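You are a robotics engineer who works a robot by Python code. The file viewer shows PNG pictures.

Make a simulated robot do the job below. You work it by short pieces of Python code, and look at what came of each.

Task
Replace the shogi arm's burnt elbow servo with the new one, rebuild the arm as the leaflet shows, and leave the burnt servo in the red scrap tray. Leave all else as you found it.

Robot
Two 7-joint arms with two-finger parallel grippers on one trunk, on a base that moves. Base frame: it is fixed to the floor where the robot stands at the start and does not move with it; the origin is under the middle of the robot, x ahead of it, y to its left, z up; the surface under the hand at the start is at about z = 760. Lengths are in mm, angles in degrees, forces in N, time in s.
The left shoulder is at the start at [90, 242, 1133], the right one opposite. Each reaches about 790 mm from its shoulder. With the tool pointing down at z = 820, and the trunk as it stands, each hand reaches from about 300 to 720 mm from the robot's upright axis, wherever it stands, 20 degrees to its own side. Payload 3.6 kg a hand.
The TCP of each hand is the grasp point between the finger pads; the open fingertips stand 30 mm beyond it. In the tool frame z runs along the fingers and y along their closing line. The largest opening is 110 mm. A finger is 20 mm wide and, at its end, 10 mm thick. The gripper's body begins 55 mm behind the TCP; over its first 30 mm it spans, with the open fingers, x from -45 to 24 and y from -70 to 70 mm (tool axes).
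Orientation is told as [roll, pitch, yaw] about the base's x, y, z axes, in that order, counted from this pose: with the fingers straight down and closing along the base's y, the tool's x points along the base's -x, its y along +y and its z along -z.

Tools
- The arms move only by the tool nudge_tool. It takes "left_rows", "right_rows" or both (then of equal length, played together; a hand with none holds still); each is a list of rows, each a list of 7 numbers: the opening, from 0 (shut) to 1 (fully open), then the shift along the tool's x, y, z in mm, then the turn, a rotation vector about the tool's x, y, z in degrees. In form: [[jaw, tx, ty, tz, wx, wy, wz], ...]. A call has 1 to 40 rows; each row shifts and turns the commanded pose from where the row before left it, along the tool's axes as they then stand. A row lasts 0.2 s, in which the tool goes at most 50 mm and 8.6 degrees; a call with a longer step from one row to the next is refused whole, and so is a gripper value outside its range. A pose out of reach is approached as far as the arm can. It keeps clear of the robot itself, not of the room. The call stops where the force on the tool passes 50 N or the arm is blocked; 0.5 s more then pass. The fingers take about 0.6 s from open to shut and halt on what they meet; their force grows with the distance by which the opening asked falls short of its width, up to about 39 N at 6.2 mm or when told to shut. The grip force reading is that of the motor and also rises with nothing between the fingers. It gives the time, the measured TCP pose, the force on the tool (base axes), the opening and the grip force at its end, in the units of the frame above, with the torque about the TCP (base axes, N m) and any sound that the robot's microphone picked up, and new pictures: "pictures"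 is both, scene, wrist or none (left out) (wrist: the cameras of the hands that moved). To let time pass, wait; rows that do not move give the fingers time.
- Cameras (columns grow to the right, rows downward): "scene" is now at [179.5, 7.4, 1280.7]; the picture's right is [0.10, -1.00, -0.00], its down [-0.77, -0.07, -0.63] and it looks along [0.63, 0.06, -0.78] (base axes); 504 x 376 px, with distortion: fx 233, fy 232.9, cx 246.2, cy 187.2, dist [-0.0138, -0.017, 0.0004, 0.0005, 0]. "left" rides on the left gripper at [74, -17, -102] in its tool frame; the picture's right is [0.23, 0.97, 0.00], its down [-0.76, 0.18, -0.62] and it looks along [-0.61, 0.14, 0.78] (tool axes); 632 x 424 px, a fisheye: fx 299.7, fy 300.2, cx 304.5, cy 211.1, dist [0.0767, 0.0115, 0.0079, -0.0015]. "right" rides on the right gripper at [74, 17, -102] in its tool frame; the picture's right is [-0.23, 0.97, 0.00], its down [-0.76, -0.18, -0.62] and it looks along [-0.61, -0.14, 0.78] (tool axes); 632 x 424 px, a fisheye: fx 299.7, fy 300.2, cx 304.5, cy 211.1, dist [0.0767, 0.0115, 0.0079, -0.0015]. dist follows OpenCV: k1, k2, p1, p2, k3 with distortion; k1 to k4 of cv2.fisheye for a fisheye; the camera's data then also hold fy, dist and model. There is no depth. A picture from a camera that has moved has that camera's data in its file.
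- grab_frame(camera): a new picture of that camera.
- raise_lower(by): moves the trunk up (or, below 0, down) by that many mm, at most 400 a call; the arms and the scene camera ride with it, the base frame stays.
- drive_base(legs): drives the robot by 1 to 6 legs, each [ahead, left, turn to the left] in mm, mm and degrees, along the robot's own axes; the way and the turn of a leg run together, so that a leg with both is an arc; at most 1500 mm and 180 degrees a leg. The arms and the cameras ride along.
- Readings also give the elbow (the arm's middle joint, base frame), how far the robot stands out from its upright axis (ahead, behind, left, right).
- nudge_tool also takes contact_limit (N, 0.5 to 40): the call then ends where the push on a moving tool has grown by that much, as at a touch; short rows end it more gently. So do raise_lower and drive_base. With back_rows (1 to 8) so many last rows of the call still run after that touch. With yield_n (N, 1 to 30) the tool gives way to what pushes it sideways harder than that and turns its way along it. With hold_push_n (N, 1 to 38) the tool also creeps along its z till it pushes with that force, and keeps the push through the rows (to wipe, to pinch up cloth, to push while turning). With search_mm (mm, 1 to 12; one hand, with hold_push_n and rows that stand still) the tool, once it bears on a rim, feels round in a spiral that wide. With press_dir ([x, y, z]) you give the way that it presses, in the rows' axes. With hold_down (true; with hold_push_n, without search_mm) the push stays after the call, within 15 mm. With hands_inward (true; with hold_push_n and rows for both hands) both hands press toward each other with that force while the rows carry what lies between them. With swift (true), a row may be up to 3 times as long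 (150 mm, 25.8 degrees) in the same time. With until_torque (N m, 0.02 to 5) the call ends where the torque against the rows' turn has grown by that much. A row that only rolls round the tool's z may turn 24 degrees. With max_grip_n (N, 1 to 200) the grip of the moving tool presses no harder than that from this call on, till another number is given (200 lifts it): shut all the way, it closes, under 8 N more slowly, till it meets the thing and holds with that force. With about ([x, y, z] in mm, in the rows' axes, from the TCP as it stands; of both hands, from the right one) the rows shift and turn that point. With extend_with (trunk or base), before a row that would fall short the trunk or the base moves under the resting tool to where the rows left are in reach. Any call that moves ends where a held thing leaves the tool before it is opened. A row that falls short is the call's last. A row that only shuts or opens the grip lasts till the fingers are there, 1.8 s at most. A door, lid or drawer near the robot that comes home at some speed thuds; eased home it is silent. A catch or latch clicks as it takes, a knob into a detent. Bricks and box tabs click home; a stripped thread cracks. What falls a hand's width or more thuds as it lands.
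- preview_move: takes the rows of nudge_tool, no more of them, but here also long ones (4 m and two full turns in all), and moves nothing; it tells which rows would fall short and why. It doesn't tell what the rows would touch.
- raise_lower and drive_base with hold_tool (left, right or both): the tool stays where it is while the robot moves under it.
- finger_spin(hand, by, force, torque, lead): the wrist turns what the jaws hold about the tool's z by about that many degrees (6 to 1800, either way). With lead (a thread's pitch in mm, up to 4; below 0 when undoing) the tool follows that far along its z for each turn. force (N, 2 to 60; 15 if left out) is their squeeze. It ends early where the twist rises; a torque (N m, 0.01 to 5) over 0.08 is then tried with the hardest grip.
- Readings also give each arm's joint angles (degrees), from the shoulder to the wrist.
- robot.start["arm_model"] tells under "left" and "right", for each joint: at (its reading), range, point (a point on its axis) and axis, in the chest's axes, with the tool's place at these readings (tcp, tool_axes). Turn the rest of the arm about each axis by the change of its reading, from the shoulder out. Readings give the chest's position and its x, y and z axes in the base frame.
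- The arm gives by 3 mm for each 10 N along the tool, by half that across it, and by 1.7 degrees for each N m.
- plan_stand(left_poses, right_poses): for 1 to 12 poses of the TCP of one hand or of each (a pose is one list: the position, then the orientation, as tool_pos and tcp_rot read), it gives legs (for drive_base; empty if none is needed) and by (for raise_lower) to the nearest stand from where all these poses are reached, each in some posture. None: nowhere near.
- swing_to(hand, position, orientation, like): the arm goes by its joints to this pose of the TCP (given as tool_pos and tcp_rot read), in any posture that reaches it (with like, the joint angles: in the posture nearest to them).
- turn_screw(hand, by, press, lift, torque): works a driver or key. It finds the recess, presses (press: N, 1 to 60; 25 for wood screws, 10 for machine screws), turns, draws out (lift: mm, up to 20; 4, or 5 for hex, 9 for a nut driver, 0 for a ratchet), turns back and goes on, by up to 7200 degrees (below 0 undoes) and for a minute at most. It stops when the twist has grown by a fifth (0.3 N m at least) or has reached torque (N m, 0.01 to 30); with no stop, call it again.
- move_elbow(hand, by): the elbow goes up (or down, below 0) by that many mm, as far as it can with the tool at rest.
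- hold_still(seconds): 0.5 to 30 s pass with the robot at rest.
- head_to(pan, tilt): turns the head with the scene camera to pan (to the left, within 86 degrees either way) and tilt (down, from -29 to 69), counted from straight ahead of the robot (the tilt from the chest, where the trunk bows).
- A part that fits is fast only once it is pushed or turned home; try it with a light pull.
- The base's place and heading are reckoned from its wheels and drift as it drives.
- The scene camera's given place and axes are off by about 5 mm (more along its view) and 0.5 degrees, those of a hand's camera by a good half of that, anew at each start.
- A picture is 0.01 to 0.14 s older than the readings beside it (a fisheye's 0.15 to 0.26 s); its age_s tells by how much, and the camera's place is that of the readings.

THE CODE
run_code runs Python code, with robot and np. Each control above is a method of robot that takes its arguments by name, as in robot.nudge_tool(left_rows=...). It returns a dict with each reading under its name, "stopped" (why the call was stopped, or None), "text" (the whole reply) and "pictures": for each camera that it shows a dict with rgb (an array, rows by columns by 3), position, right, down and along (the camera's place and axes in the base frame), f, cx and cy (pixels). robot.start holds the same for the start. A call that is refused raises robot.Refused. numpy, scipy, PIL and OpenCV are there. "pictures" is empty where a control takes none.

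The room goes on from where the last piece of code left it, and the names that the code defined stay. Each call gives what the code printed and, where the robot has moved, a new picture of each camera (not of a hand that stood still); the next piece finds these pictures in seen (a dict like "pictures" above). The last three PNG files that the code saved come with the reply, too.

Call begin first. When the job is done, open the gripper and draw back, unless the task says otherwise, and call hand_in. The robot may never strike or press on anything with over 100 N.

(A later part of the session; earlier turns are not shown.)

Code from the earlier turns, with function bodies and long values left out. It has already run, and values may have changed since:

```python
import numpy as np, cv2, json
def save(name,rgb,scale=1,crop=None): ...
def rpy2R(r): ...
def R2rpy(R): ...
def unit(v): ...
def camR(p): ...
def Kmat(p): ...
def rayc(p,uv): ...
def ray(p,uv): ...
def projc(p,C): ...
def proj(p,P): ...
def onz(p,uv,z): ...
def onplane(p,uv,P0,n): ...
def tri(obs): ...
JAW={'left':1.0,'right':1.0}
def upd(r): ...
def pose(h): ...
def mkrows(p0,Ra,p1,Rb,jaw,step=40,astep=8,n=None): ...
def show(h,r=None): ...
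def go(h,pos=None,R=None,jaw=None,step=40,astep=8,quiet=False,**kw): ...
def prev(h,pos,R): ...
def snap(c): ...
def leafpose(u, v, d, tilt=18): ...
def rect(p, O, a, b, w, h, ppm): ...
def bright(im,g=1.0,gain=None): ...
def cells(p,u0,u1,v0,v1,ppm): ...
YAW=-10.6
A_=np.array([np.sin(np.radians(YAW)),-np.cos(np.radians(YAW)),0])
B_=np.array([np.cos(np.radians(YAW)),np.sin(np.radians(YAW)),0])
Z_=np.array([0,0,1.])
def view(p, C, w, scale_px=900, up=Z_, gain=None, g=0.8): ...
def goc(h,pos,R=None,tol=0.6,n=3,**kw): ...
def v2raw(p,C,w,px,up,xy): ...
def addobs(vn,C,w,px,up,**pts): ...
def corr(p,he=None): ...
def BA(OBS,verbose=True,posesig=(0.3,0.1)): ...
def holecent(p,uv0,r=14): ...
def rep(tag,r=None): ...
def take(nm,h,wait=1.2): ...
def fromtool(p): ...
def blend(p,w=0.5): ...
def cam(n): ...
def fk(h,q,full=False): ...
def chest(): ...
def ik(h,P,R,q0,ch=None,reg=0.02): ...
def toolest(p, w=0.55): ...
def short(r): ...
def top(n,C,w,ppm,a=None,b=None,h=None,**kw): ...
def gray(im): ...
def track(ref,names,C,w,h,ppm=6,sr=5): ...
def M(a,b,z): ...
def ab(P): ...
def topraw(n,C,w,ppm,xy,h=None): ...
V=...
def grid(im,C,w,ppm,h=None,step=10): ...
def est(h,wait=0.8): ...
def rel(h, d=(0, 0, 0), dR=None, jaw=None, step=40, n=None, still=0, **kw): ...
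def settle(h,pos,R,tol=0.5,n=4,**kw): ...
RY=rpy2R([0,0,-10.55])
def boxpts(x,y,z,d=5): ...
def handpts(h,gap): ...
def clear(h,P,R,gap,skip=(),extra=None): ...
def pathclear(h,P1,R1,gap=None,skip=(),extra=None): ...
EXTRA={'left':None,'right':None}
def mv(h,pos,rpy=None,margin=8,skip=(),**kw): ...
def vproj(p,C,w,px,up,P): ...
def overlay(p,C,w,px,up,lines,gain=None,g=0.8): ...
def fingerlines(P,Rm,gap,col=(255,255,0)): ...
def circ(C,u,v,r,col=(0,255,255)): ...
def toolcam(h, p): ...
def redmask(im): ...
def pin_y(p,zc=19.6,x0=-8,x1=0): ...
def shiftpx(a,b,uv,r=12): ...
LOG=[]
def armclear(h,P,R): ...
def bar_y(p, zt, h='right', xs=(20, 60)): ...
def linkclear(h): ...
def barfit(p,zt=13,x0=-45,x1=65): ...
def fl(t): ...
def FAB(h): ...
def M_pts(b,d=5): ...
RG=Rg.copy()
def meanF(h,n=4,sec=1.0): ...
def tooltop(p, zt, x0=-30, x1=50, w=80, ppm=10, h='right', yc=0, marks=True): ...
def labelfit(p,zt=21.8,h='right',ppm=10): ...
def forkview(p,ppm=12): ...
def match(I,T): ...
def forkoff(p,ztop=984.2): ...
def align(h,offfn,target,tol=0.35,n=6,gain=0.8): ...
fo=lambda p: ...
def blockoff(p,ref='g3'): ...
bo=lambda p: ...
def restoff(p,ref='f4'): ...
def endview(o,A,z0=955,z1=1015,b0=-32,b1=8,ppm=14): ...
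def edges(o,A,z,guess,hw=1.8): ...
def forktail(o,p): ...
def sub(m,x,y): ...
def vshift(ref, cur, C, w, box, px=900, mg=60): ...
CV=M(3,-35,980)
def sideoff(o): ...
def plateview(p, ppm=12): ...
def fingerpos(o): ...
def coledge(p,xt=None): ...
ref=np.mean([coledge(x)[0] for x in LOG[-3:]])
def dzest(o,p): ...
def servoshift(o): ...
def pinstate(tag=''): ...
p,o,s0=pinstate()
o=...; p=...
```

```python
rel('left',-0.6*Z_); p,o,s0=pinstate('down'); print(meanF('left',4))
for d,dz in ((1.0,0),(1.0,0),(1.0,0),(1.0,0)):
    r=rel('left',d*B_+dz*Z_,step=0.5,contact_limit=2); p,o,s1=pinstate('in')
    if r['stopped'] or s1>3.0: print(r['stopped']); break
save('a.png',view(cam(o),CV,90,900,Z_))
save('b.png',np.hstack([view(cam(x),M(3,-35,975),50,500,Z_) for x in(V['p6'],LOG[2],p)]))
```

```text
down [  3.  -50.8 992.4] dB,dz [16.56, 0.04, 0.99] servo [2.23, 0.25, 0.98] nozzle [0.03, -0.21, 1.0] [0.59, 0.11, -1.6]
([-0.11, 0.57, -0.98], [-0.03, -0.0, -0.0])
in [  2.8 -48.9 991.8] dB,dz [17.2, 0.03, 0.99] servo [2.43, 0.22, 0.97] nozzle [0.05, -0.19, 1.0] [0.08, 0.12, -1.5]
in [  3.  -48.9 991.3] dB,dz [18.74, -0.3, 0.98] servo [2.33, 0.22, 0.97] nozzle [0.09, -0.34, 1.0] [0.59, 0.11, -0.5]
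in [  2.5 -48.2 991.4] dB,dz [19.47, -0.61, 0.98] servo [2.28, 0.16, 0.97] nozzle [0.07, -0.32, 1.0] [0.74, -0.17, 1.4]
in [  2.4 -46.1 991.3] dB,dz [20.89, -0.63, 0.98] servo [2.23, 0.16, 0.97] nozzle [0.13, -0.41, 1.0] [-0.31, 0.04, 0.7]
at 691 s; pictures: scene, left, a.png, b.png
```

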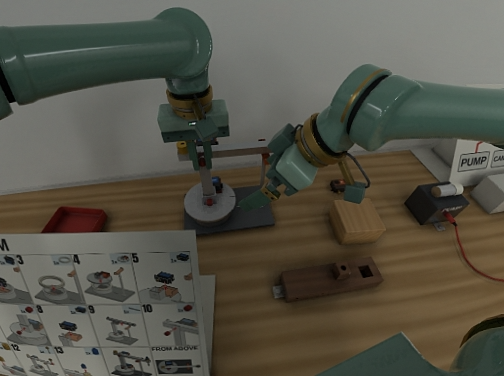

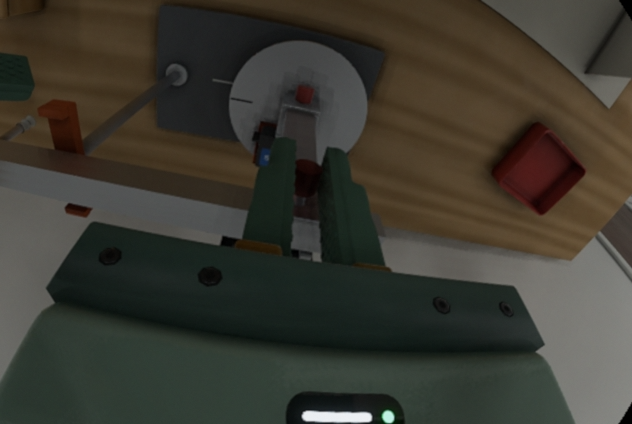

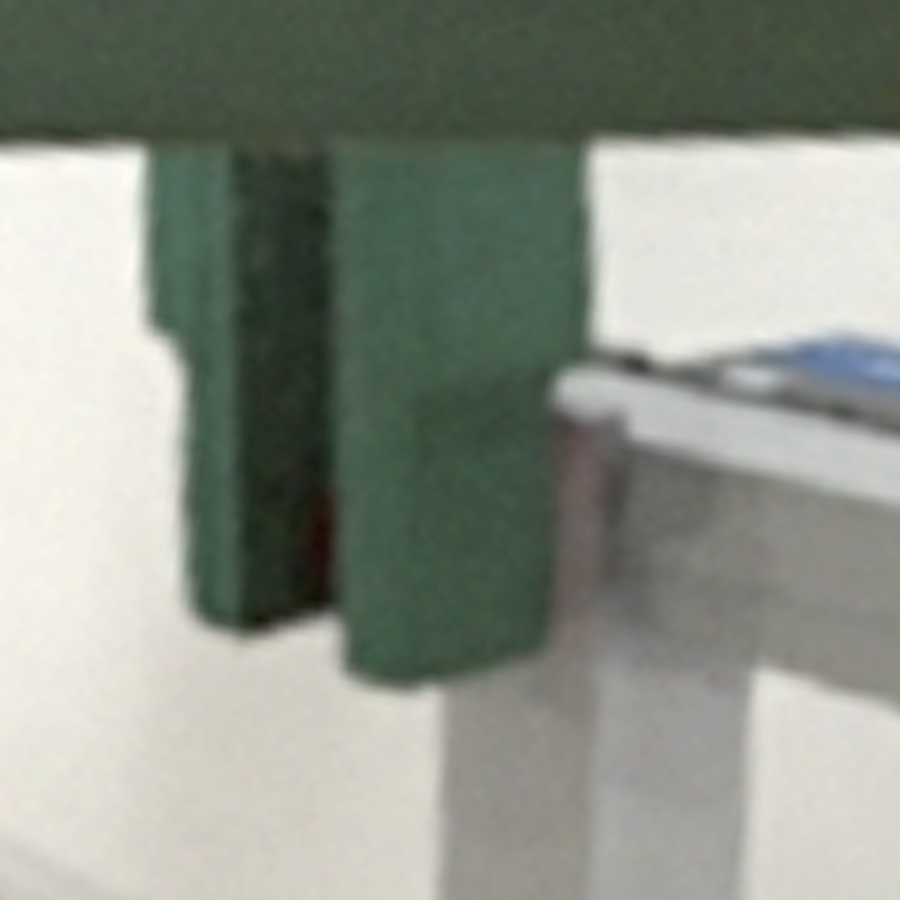

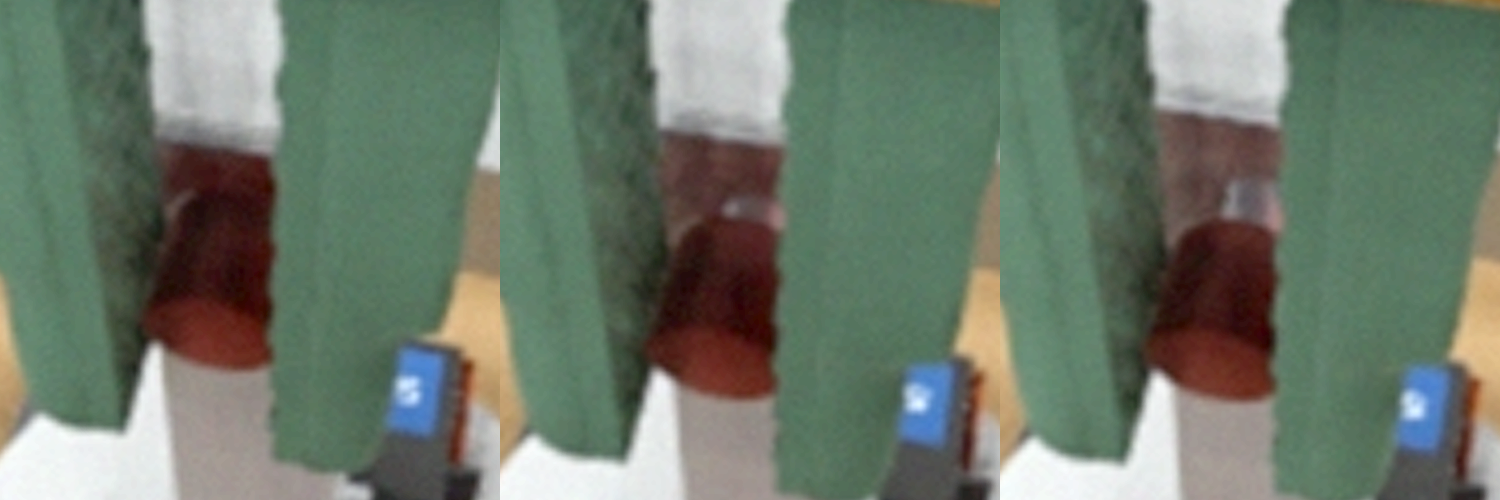

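```python
for d,dz in ((1.5,0.15),(1.5,0),(1.2,0),(1.0,0),(0.8,0),(0.8,0),(0.7,0),(0.7,0),(0.7,0)):
    r=rel('left',d*B_+dz*Z_,step=0.4,contact_limit=2); p,o,s1=pinstate('in')
    if r['stopped'] or s1>2.75: print(r['stopped']); break
print(meanF('left',3))
save('a.png',view(cam(o),CV,90,900,Z_))
def rawcrop(p,box,sc): return cv2.resize(bright(p['rgb'][box[1]:box[3],box[0]:box[2]],0.8,gain=2.2),None,fx=sc,fy=sc,interpolation=cv2.INTER_CUBIC)[::-1,::-1]
save('b.png',np.hstack([rawcrop(x,(280,155,335,260),8) for x in(V['p6'],LOG[1],p)]))
```

```text
in [  2.8 -45.3 991.8] dB,dz [22.03, -0.55, 0.98] servo [2.25, 0.16, 0.97] nozzle [0.15, -0.42, 1.0] [-0.57, 0.3, 0.0]
in [  2.8 -43.3 991.5] dB,dz [23.6, -0.66, 0.98] servo [2.45, 0.11, 0.97] nozzle [0.18, -0.4, 1.0] [-0.37, -0.17, 2.6]
in [  2.6 -42.7 992.3] dB,dz [24.67, -0.65, 0.98] servo [2.66, 0.1, 0.97] nozzle [0.23, -0.32, 1.0] [0.19, -0.47, 0.7]
in [  3.1 -41.4 992.2] dB,dz [25.57, -0.71, 0.98] servo [2.44, 0.12, 0.97] nozzle [0.24, -0.43, 1.0] [-0.04, -0.31, 1.8]
in [  2.7 -40.  992.5] dB,dz [26.96, -0.46, 0.98] servo [2.48, 0.21, 0.97] nozzle [0.29, -0.31, 1.0] [-0.27, 0.36, -1.7]
in [  2.9 -40.2 992.1] dB,dz [26.72, -0.45, 0.98] servo [1.96, 0.16, 0.97] nozzle [0.05, -0.31, 1.0] [0.57, 0.21, 2.1]
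stopped in row 3 (left hand): the force on the tool changed by as much as was asked; the commanded pose now lies on the row's line, as far along as the tool got
([0.71, -0.54, 1.53], [0.02, -0.01, -0.01])
at 709 s; pictures: scene, left, a.png, b.png
```

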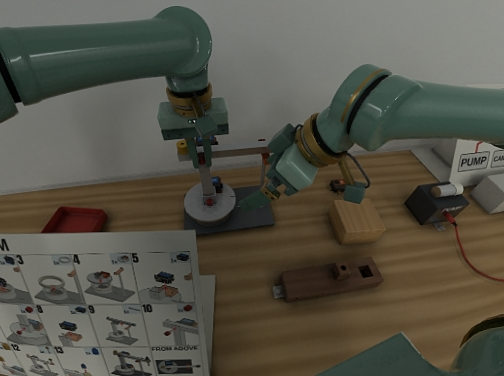

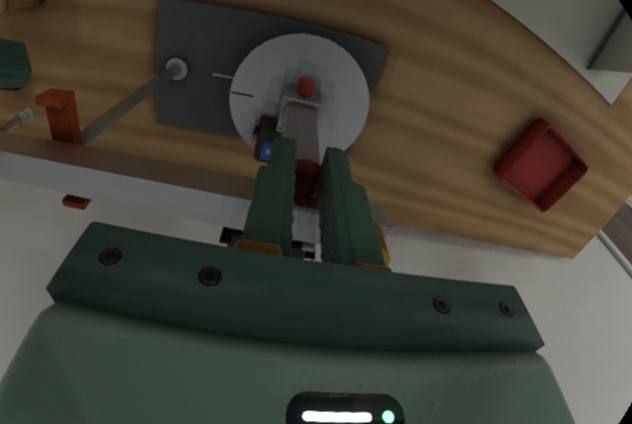

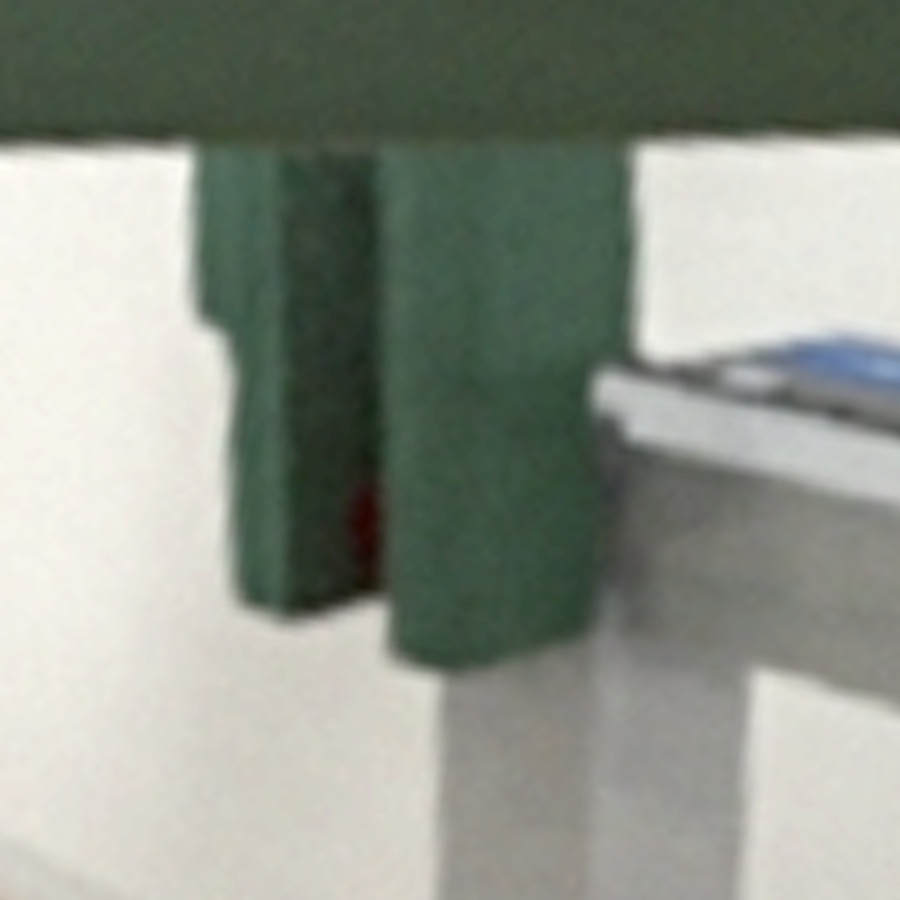

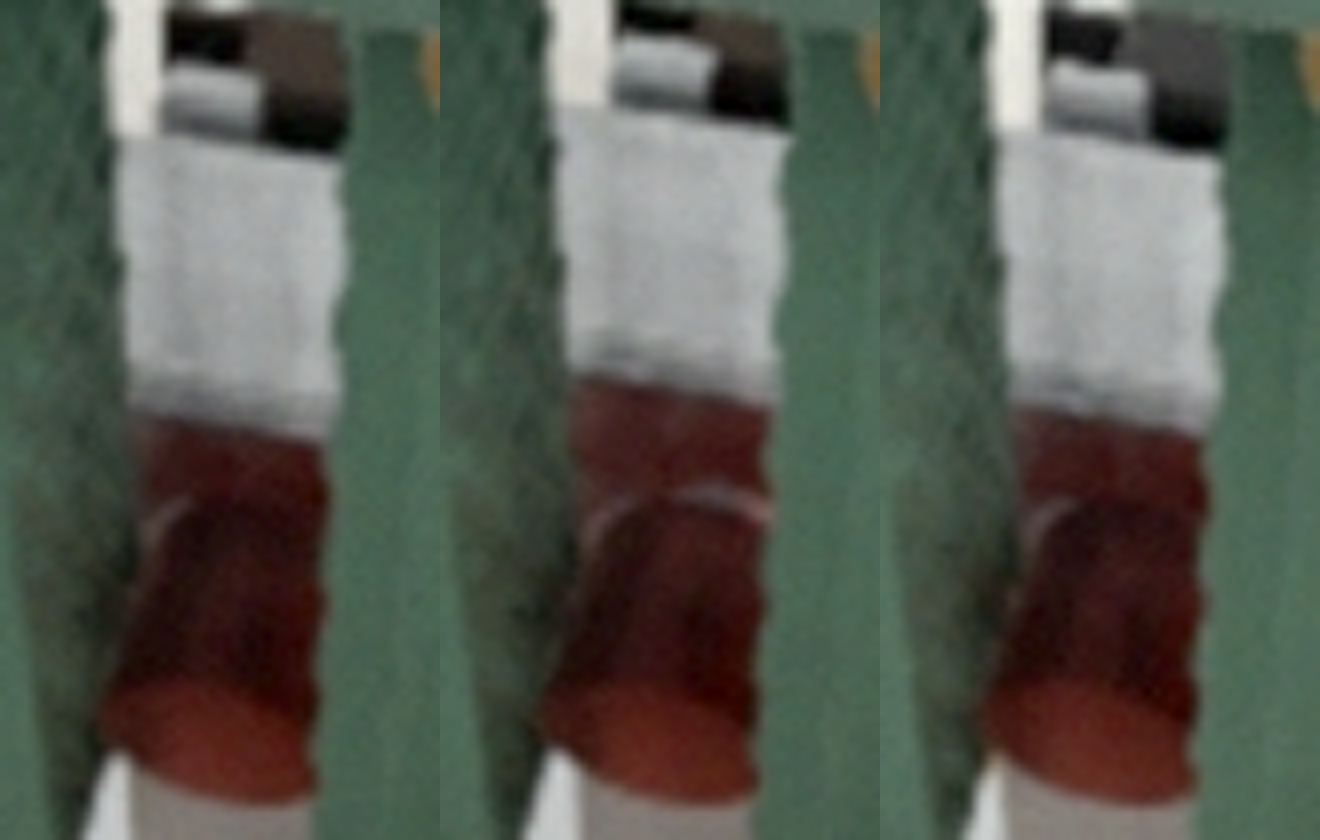

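```python
for d,dz in ((0.7,0.3),(0.6,0),(0.6,0),(0.6,0),(0.6,0)):
    r=rel('left',d*B_+dz*Z_,step=0.3,contact_limit=3); p,o,s1=pinstate('in'); print('   plate vs start',fl(shiftpx(V['p6'],p,(306,243),7)))
    if r['stopped'] or s1>3.0: print(r['stopped']); break
print(meanF('left',3))
save('b.png',np.hstack([rawcrop(x,(280,155,335,260),8) for x in(V['p6'],p)]))
```

```text
in [  2.7 -38.5 992.5] dB,dz [27.74, -0.33, 0.97] servo [2.36, 0.21, 0.97] nozzle [0.11, -0.3, 1.0] [-0.07, 0.39, -0.8]
   plate vs start [-0.25, -0.25, 0.99]
in [  2.6 -38.2 992.6] dB,dz [28.09, -0.53, 0.98] servo [2.8, 0.07, 0.97] nozzle [0.14, -0.26, 1.0] [0.26, -1.38, 1.0]
   plate vs start [-0.5, -0.25, 0.99]
in [  2.6 -38.1 992.7] dB,dz [28.19, -0.56, 0.98] servo [2.86, 0.05, 0.97] nozzle [0.18, -0.26, 1.0] [0.97, -0.84, 1.4]
   plate vs start [-0.5, -0.25, 0.99]
in [  2.8 -38.  992.7] dB,dz [28.31, -0.54, 0.97] servo [3.05, 0.04, 0.97] nozzle [0.23, -0.23, 1.0] [0.09, -2.12, 1.7]
   plate vs start [-0.25, -0.25, 0.99]
stopped in row 3 (left hand): the force on the tool changed by as much as was asked; the commanded pose now lies on the row's line, as far along as the tool got
([-0.04, -2.14, 1.03], [-0.05, 0.01, 0.01])
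at 721 s; pictures: scene, b.png
```

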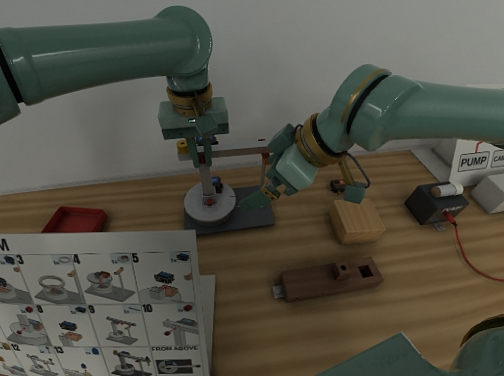

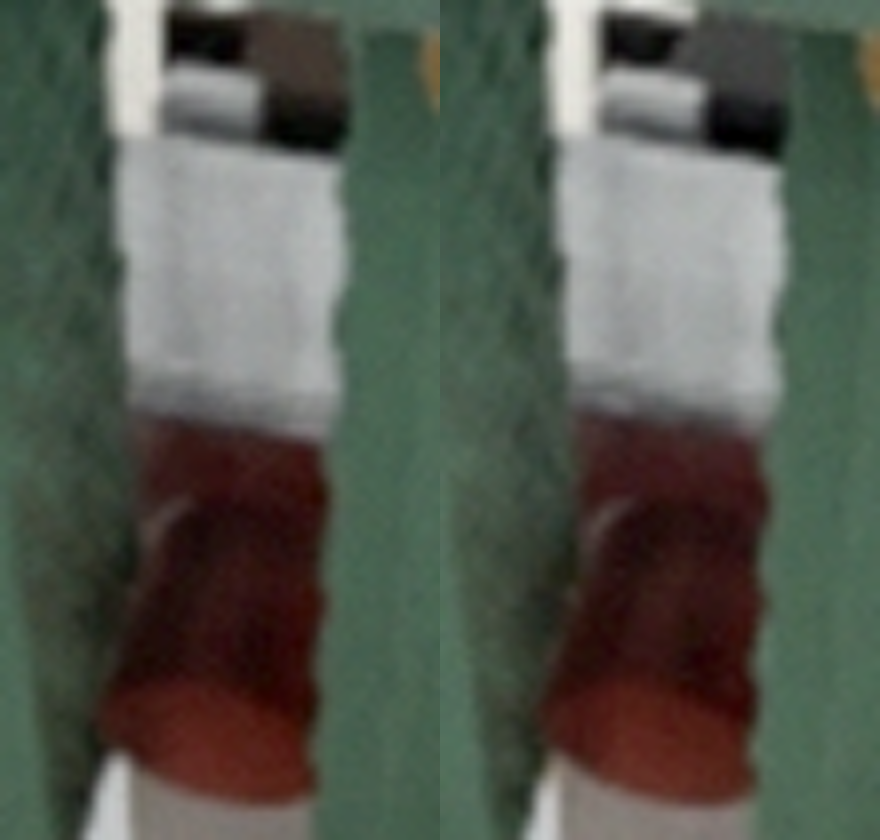

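```python
r=upd(robot.nudge_tool(left_rows=[[j/110,0,0,0,0,0,0] for j in (10,12,14,16,20,26,32,32,32)])); JAW['left']=32/110; show('left')
EXTRA['left']=None
p,o,s1=pinstate('open')
r=rel('left',-12*B_,step=3,contact_limit=3); print(r['stopped'])
r=rel('left',[0,0,45],step=8,contact_limit=3); print(r['stopped'])
o=take('q3r','right'); print(fl(vshift('q1r',o,CV,90,(650,310,890,430))))
mv('left',M(0,-20,1070),RY,jaw=1.0)
P,Rm=toolest(V['l1']); mv('left',P,Rm); take('z1','left')
P,Rm=toolest(V['l2']); mv('left',P,Rm); take('z2','left')
C=M(5,-5,983)
save('a.png',np.hstack([grid(top(n,C,110,6.8),C,110,6.8) for n in ('l2','z2')]))
C=M(85,-16,981)
save('b.png',np.vstack([grid(top(n,C,290,5,h=90),C,290,5,h=90) for n in ('l1','z1')]))
save('c.png',np.hstack([view(cam(n),CV,90,750,Z_) for n in('o2','q3r')]))
```

```text
left t 724.0 pos [561.7  79.3 992.5] rot [-0.1  0.  -9.8] F [-0.8 -0.5 -0.3] T [0.01, 0.01, 0.01] gap 32.1 gf 0.1 | stopped: None
open [  2.6 -37.9 992.3] dB,dz [27.02, 2.79, 0.85] servo [6.0, -0.2, 0.74] nozzle [0.25, -0.21, 1.0] [0.27, -0.36, 0.0]
None
None
[2.04, 0.21, 0.98]
at 737 s; pictures: scene, left, a.png, b.png, c.png
```

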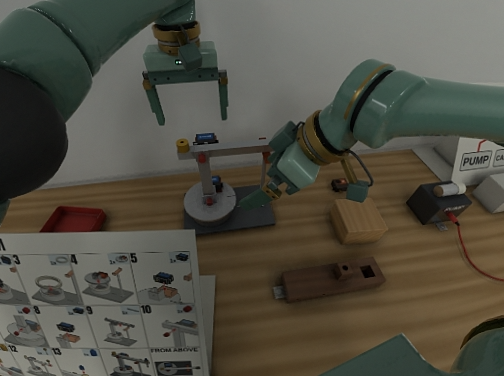

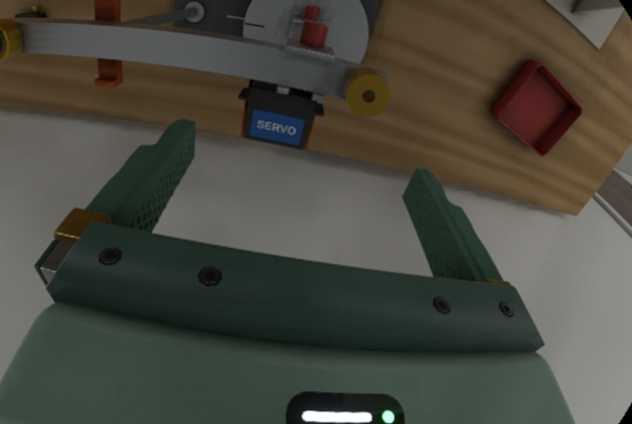

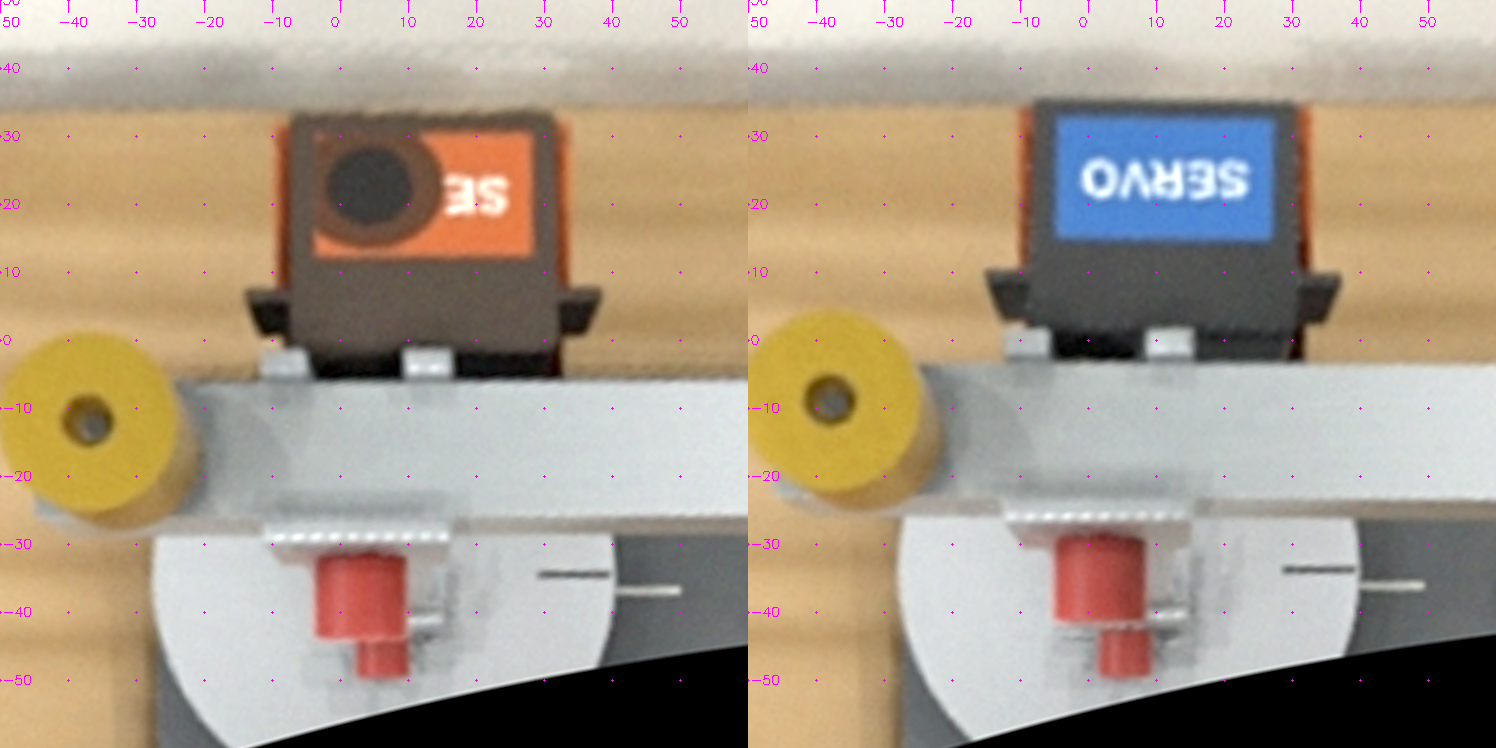

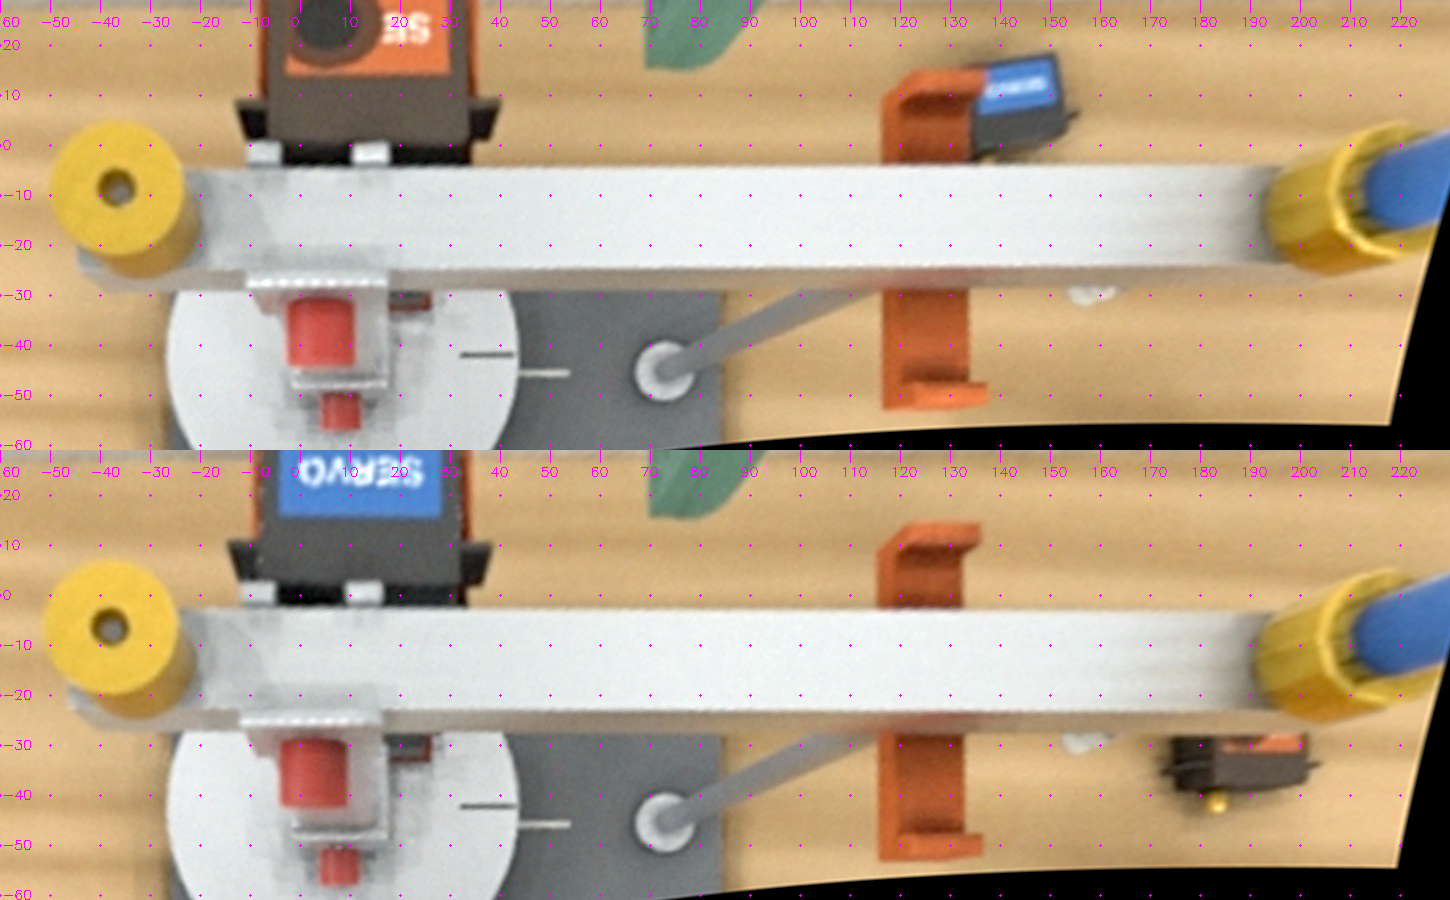

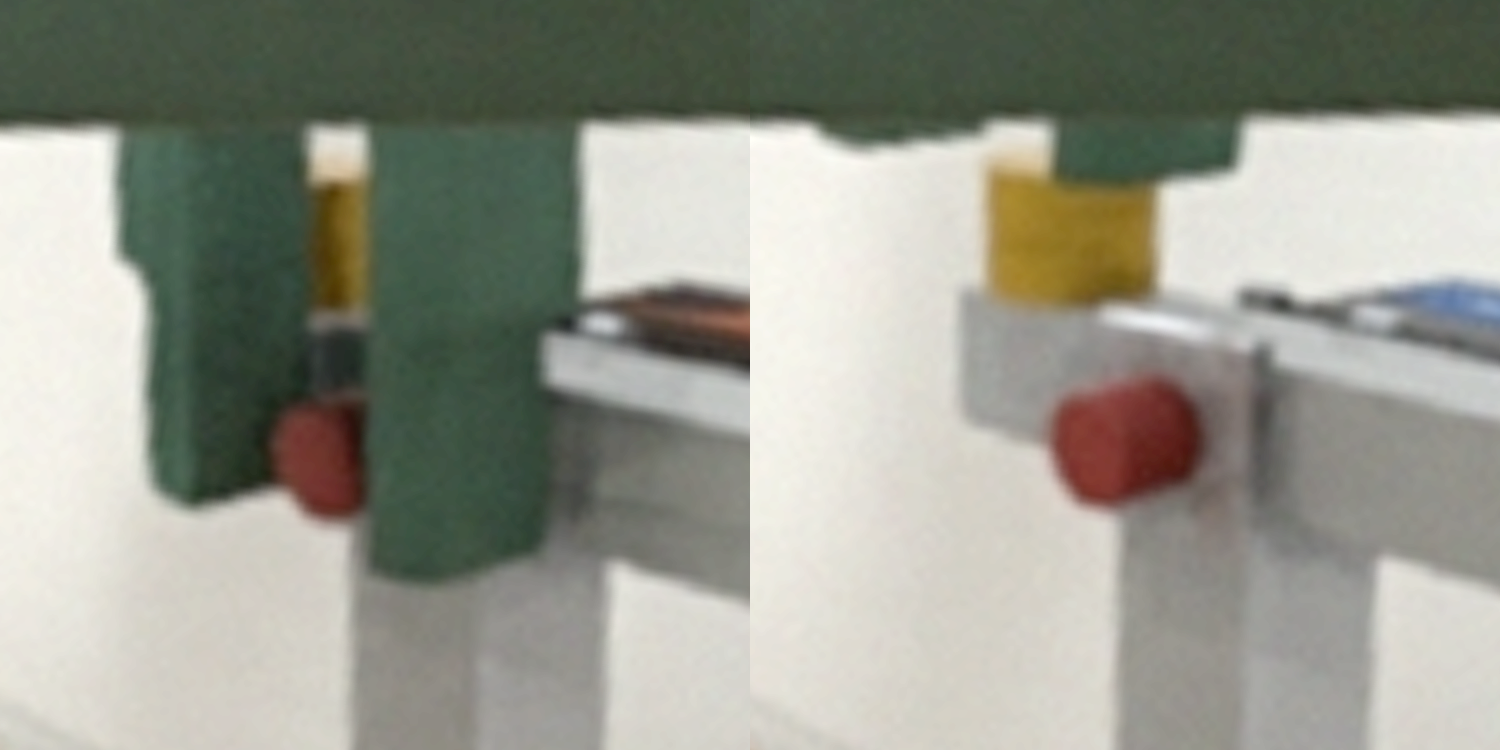

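```python
mv('left',M(-120,-20,1100),[0,0,YAW-45],margin=15)
mv('right',M(120,-130,1075),[0,-10,YAW+70])
mv('right',M(85.6,-14,1075),RG,jaw=40/110)
mv('right',M(85.6,-14,1020),RG,step=15)
r=rel('right',[0,0,-24.5],step=4,contact_limit=3); print(r['stopped'])
def baroff(p): b=barfit(p,toolest(p)[0][2]-982.2); return [restoff(p)[0],float(b[0])-0.15,float(b[1])]
p=align('right',baroff,np.array([0.3,0.0]),tol=0.5,n=4)
r=rel('right',jaw=0,still=8,max_grip_n=7); r=rel('right',jaw=0,still=3,max_grip_n=20); show('right')
p=align('right',lambda p:[0.]+restoff(p)[1:],np.array([0.0,0.0]),tol=0.45,n=5)
print(restoff(p),meanF('right',3))
r=upd(robot.nudge_tool(right_rows=[[j/110,0,0,0,0,0,0] for j in (16,18,20,22,26,32,40,40,40)])); JAW['right']=40/110
p=take('j8','right'); print(restoff(p),barfit(p))
r=rel('right',[0,0,30],step=6,contact_limit=3); print(r['stopped'])
mv('right',M(85,-15,1075),RG,margin=3)
mv('right',M(300,-40,1090),[0,0,YAW+45],jaw=58/110)
P,Rm=toolest(V['l1']); mv('left',P,Rm); take('z1','left')
P,Rm=toolest(V['l2']); mv('left',P,Rm); take('z2','left')
C=M(5,-5,983)
save('a.png',np.hstack([grid(top(n,C,110,6.8),C,110,6.8) for n in ('l2','z2')]))
C=M(85,-16,981)
save('b.png',np.vstack([grid(top(n,C,290,5,h=90),C,290,5,h=90) for n in ('l1','z1')]))
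```

```text
None
   [ 85.4 -14.2 997.3] [-0.4 -0.3 79.7] [-0.5, -0.72, 0.66] [-0.22, -0.45, 0.3]
   [ 85.6 -12.9 997.3] [-0.5 -0.4 79.7] [-0.3, 0.53, 0.64] [0.14, 0.33, -0.8]
   [ 84.5 -14.1 997.6] [-0.4 -0.4 79.7] [0.1, -0.2, 0.66] [0.75, 0.34, 0.1]
right t 753.0 pos [571.3  -4.5 995.4] rot [-0.2 -0.2 79.6] F [ 0.1 -0.5  0.2] T [-0.02, 0.04, 0.01] gap 19.9 gf 19.3 | stopped: None
   [ 84.8 -12.8 997. ] [-0.3 -0.2 79.6] [0.0, 1.9, 0.98] [-0.24, -0.35, -0.6]
   [ 85.  -15.3 996.2] [-0.3 -0.1 79.6] [0.0, 0.5, 0.98] [-1.1, -0.1, 1.2]
   [ 85.  -15.3 996.2] [-0.3 -0.1 79.6] [0.0, 0.5, 0.98] [-0.67, -0.23, 0.1]
   [ 84.1 -15.6 997. ] [-0.3 -0.1 79.6] [0.0, -0.6, 0.97] [-0.06, 0.29, 0.2]
   [ 84.2 -15.7 996.3] [-0.3 -0.  79.6] [0.0, -0.0, 0.98] [-0.89, -0.68, 1.0]
[0.8, -0.0, 0.98] ([-0.06, -0.21, 0.13], [-0.01, -0.05, 0.0])
[0.4, -0.3, 0.97] (np.float64(0.3), np.float64(0.1))
None
at 777 s; pictures: scene, right, a.png, b.png
```

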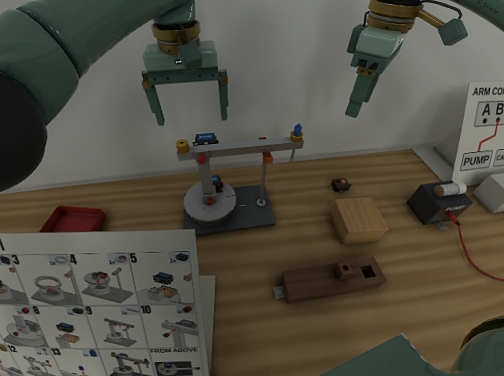

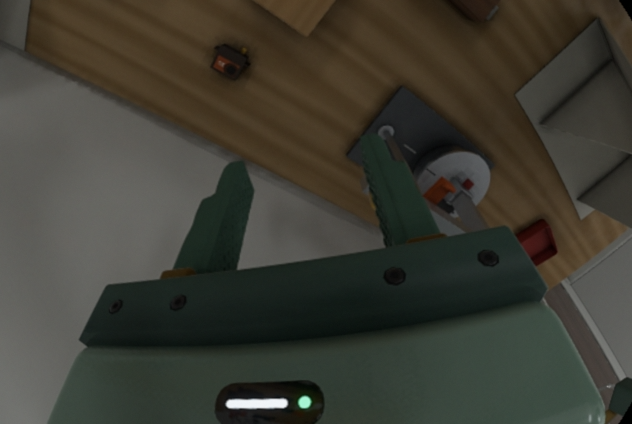

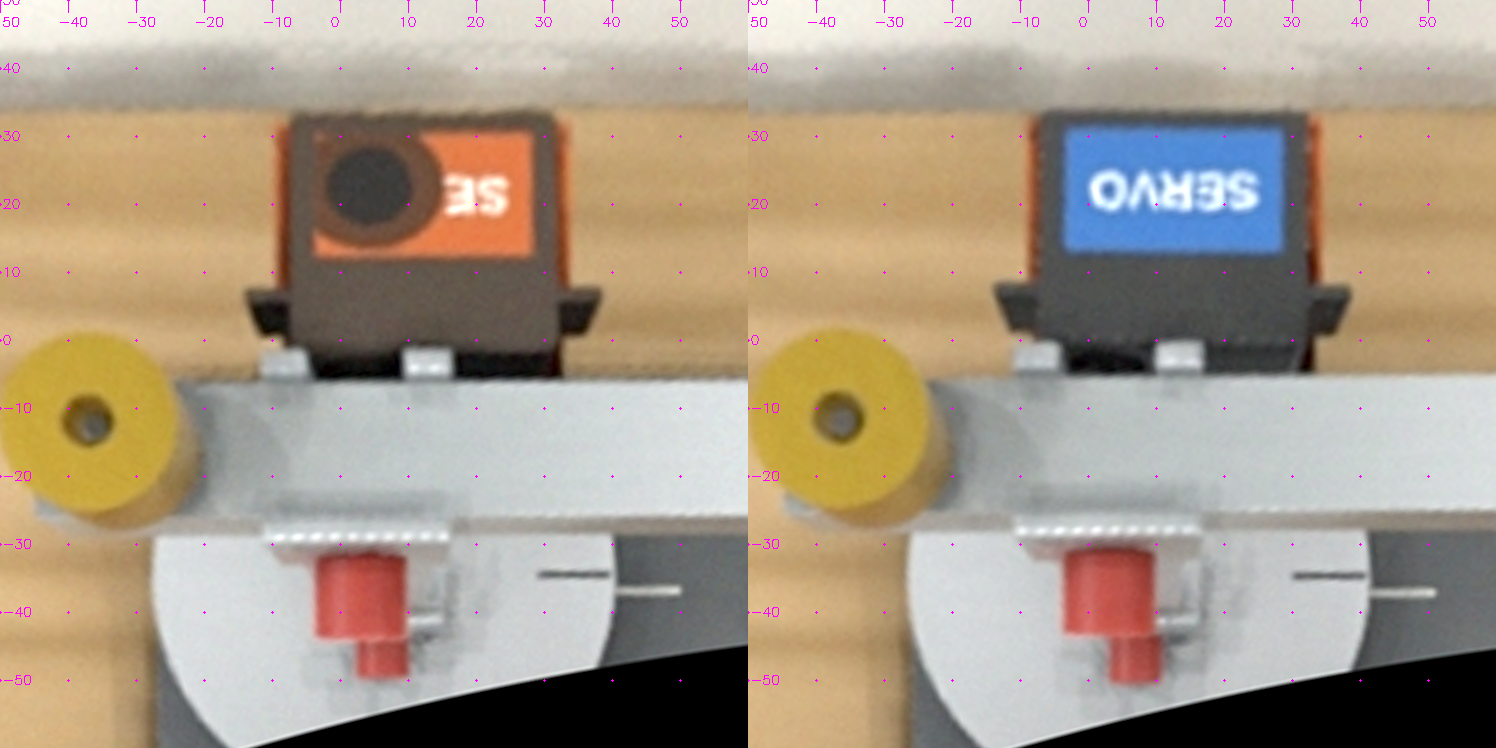

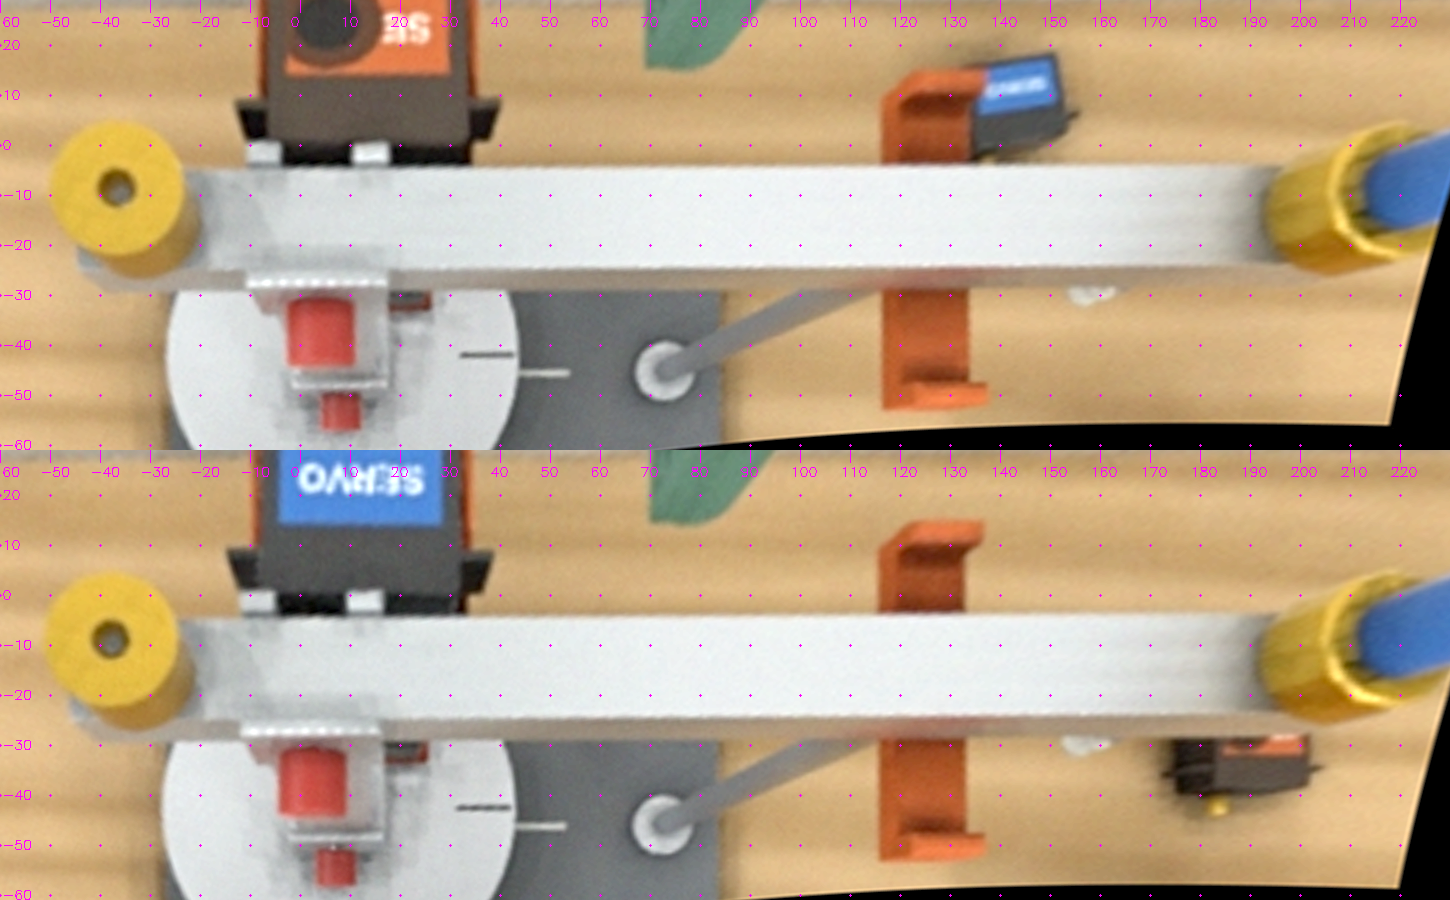

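```python
P,Rm=toolest(V['l3']); mv('left',P,Rm); take('z3','left')
P,Rm=toolest(V['l4']); mv('left',P,Rm); take('z4','left')
mv('left',M(-150,-10,1110),[0,0,YAW-45])
SP=M(3,-37,838)
X,e=tri([(cam('z2'),topraw('z2',M(5,-5,983),110,6.8,(1135-748,684))),(cam('q3r'),(304,98))]); print(ab(X),e)
save('a.png',np.vstack([np.hstack([grid(top(n,M(3,-33,838),60,8),M(3,-33,838),60,8) for n in row]) for row in(('l2','l3','l4'),('z2','z3','z4'))]))
save('b.png',np.vstack([np.hstack([grid(top(n,M(3,-33,972.3),40,12),M(3,-33,972.3),40,12) for n in row]) for row in(('l2','l3','l4'),('z2','z3','z4'))]))
```

```text
[  3.1 -46.6 843.1] [[-0.1, 0.1], [0.1, -0.0]]
at 785 s; pictures: scene, left, a.png, b.png
```

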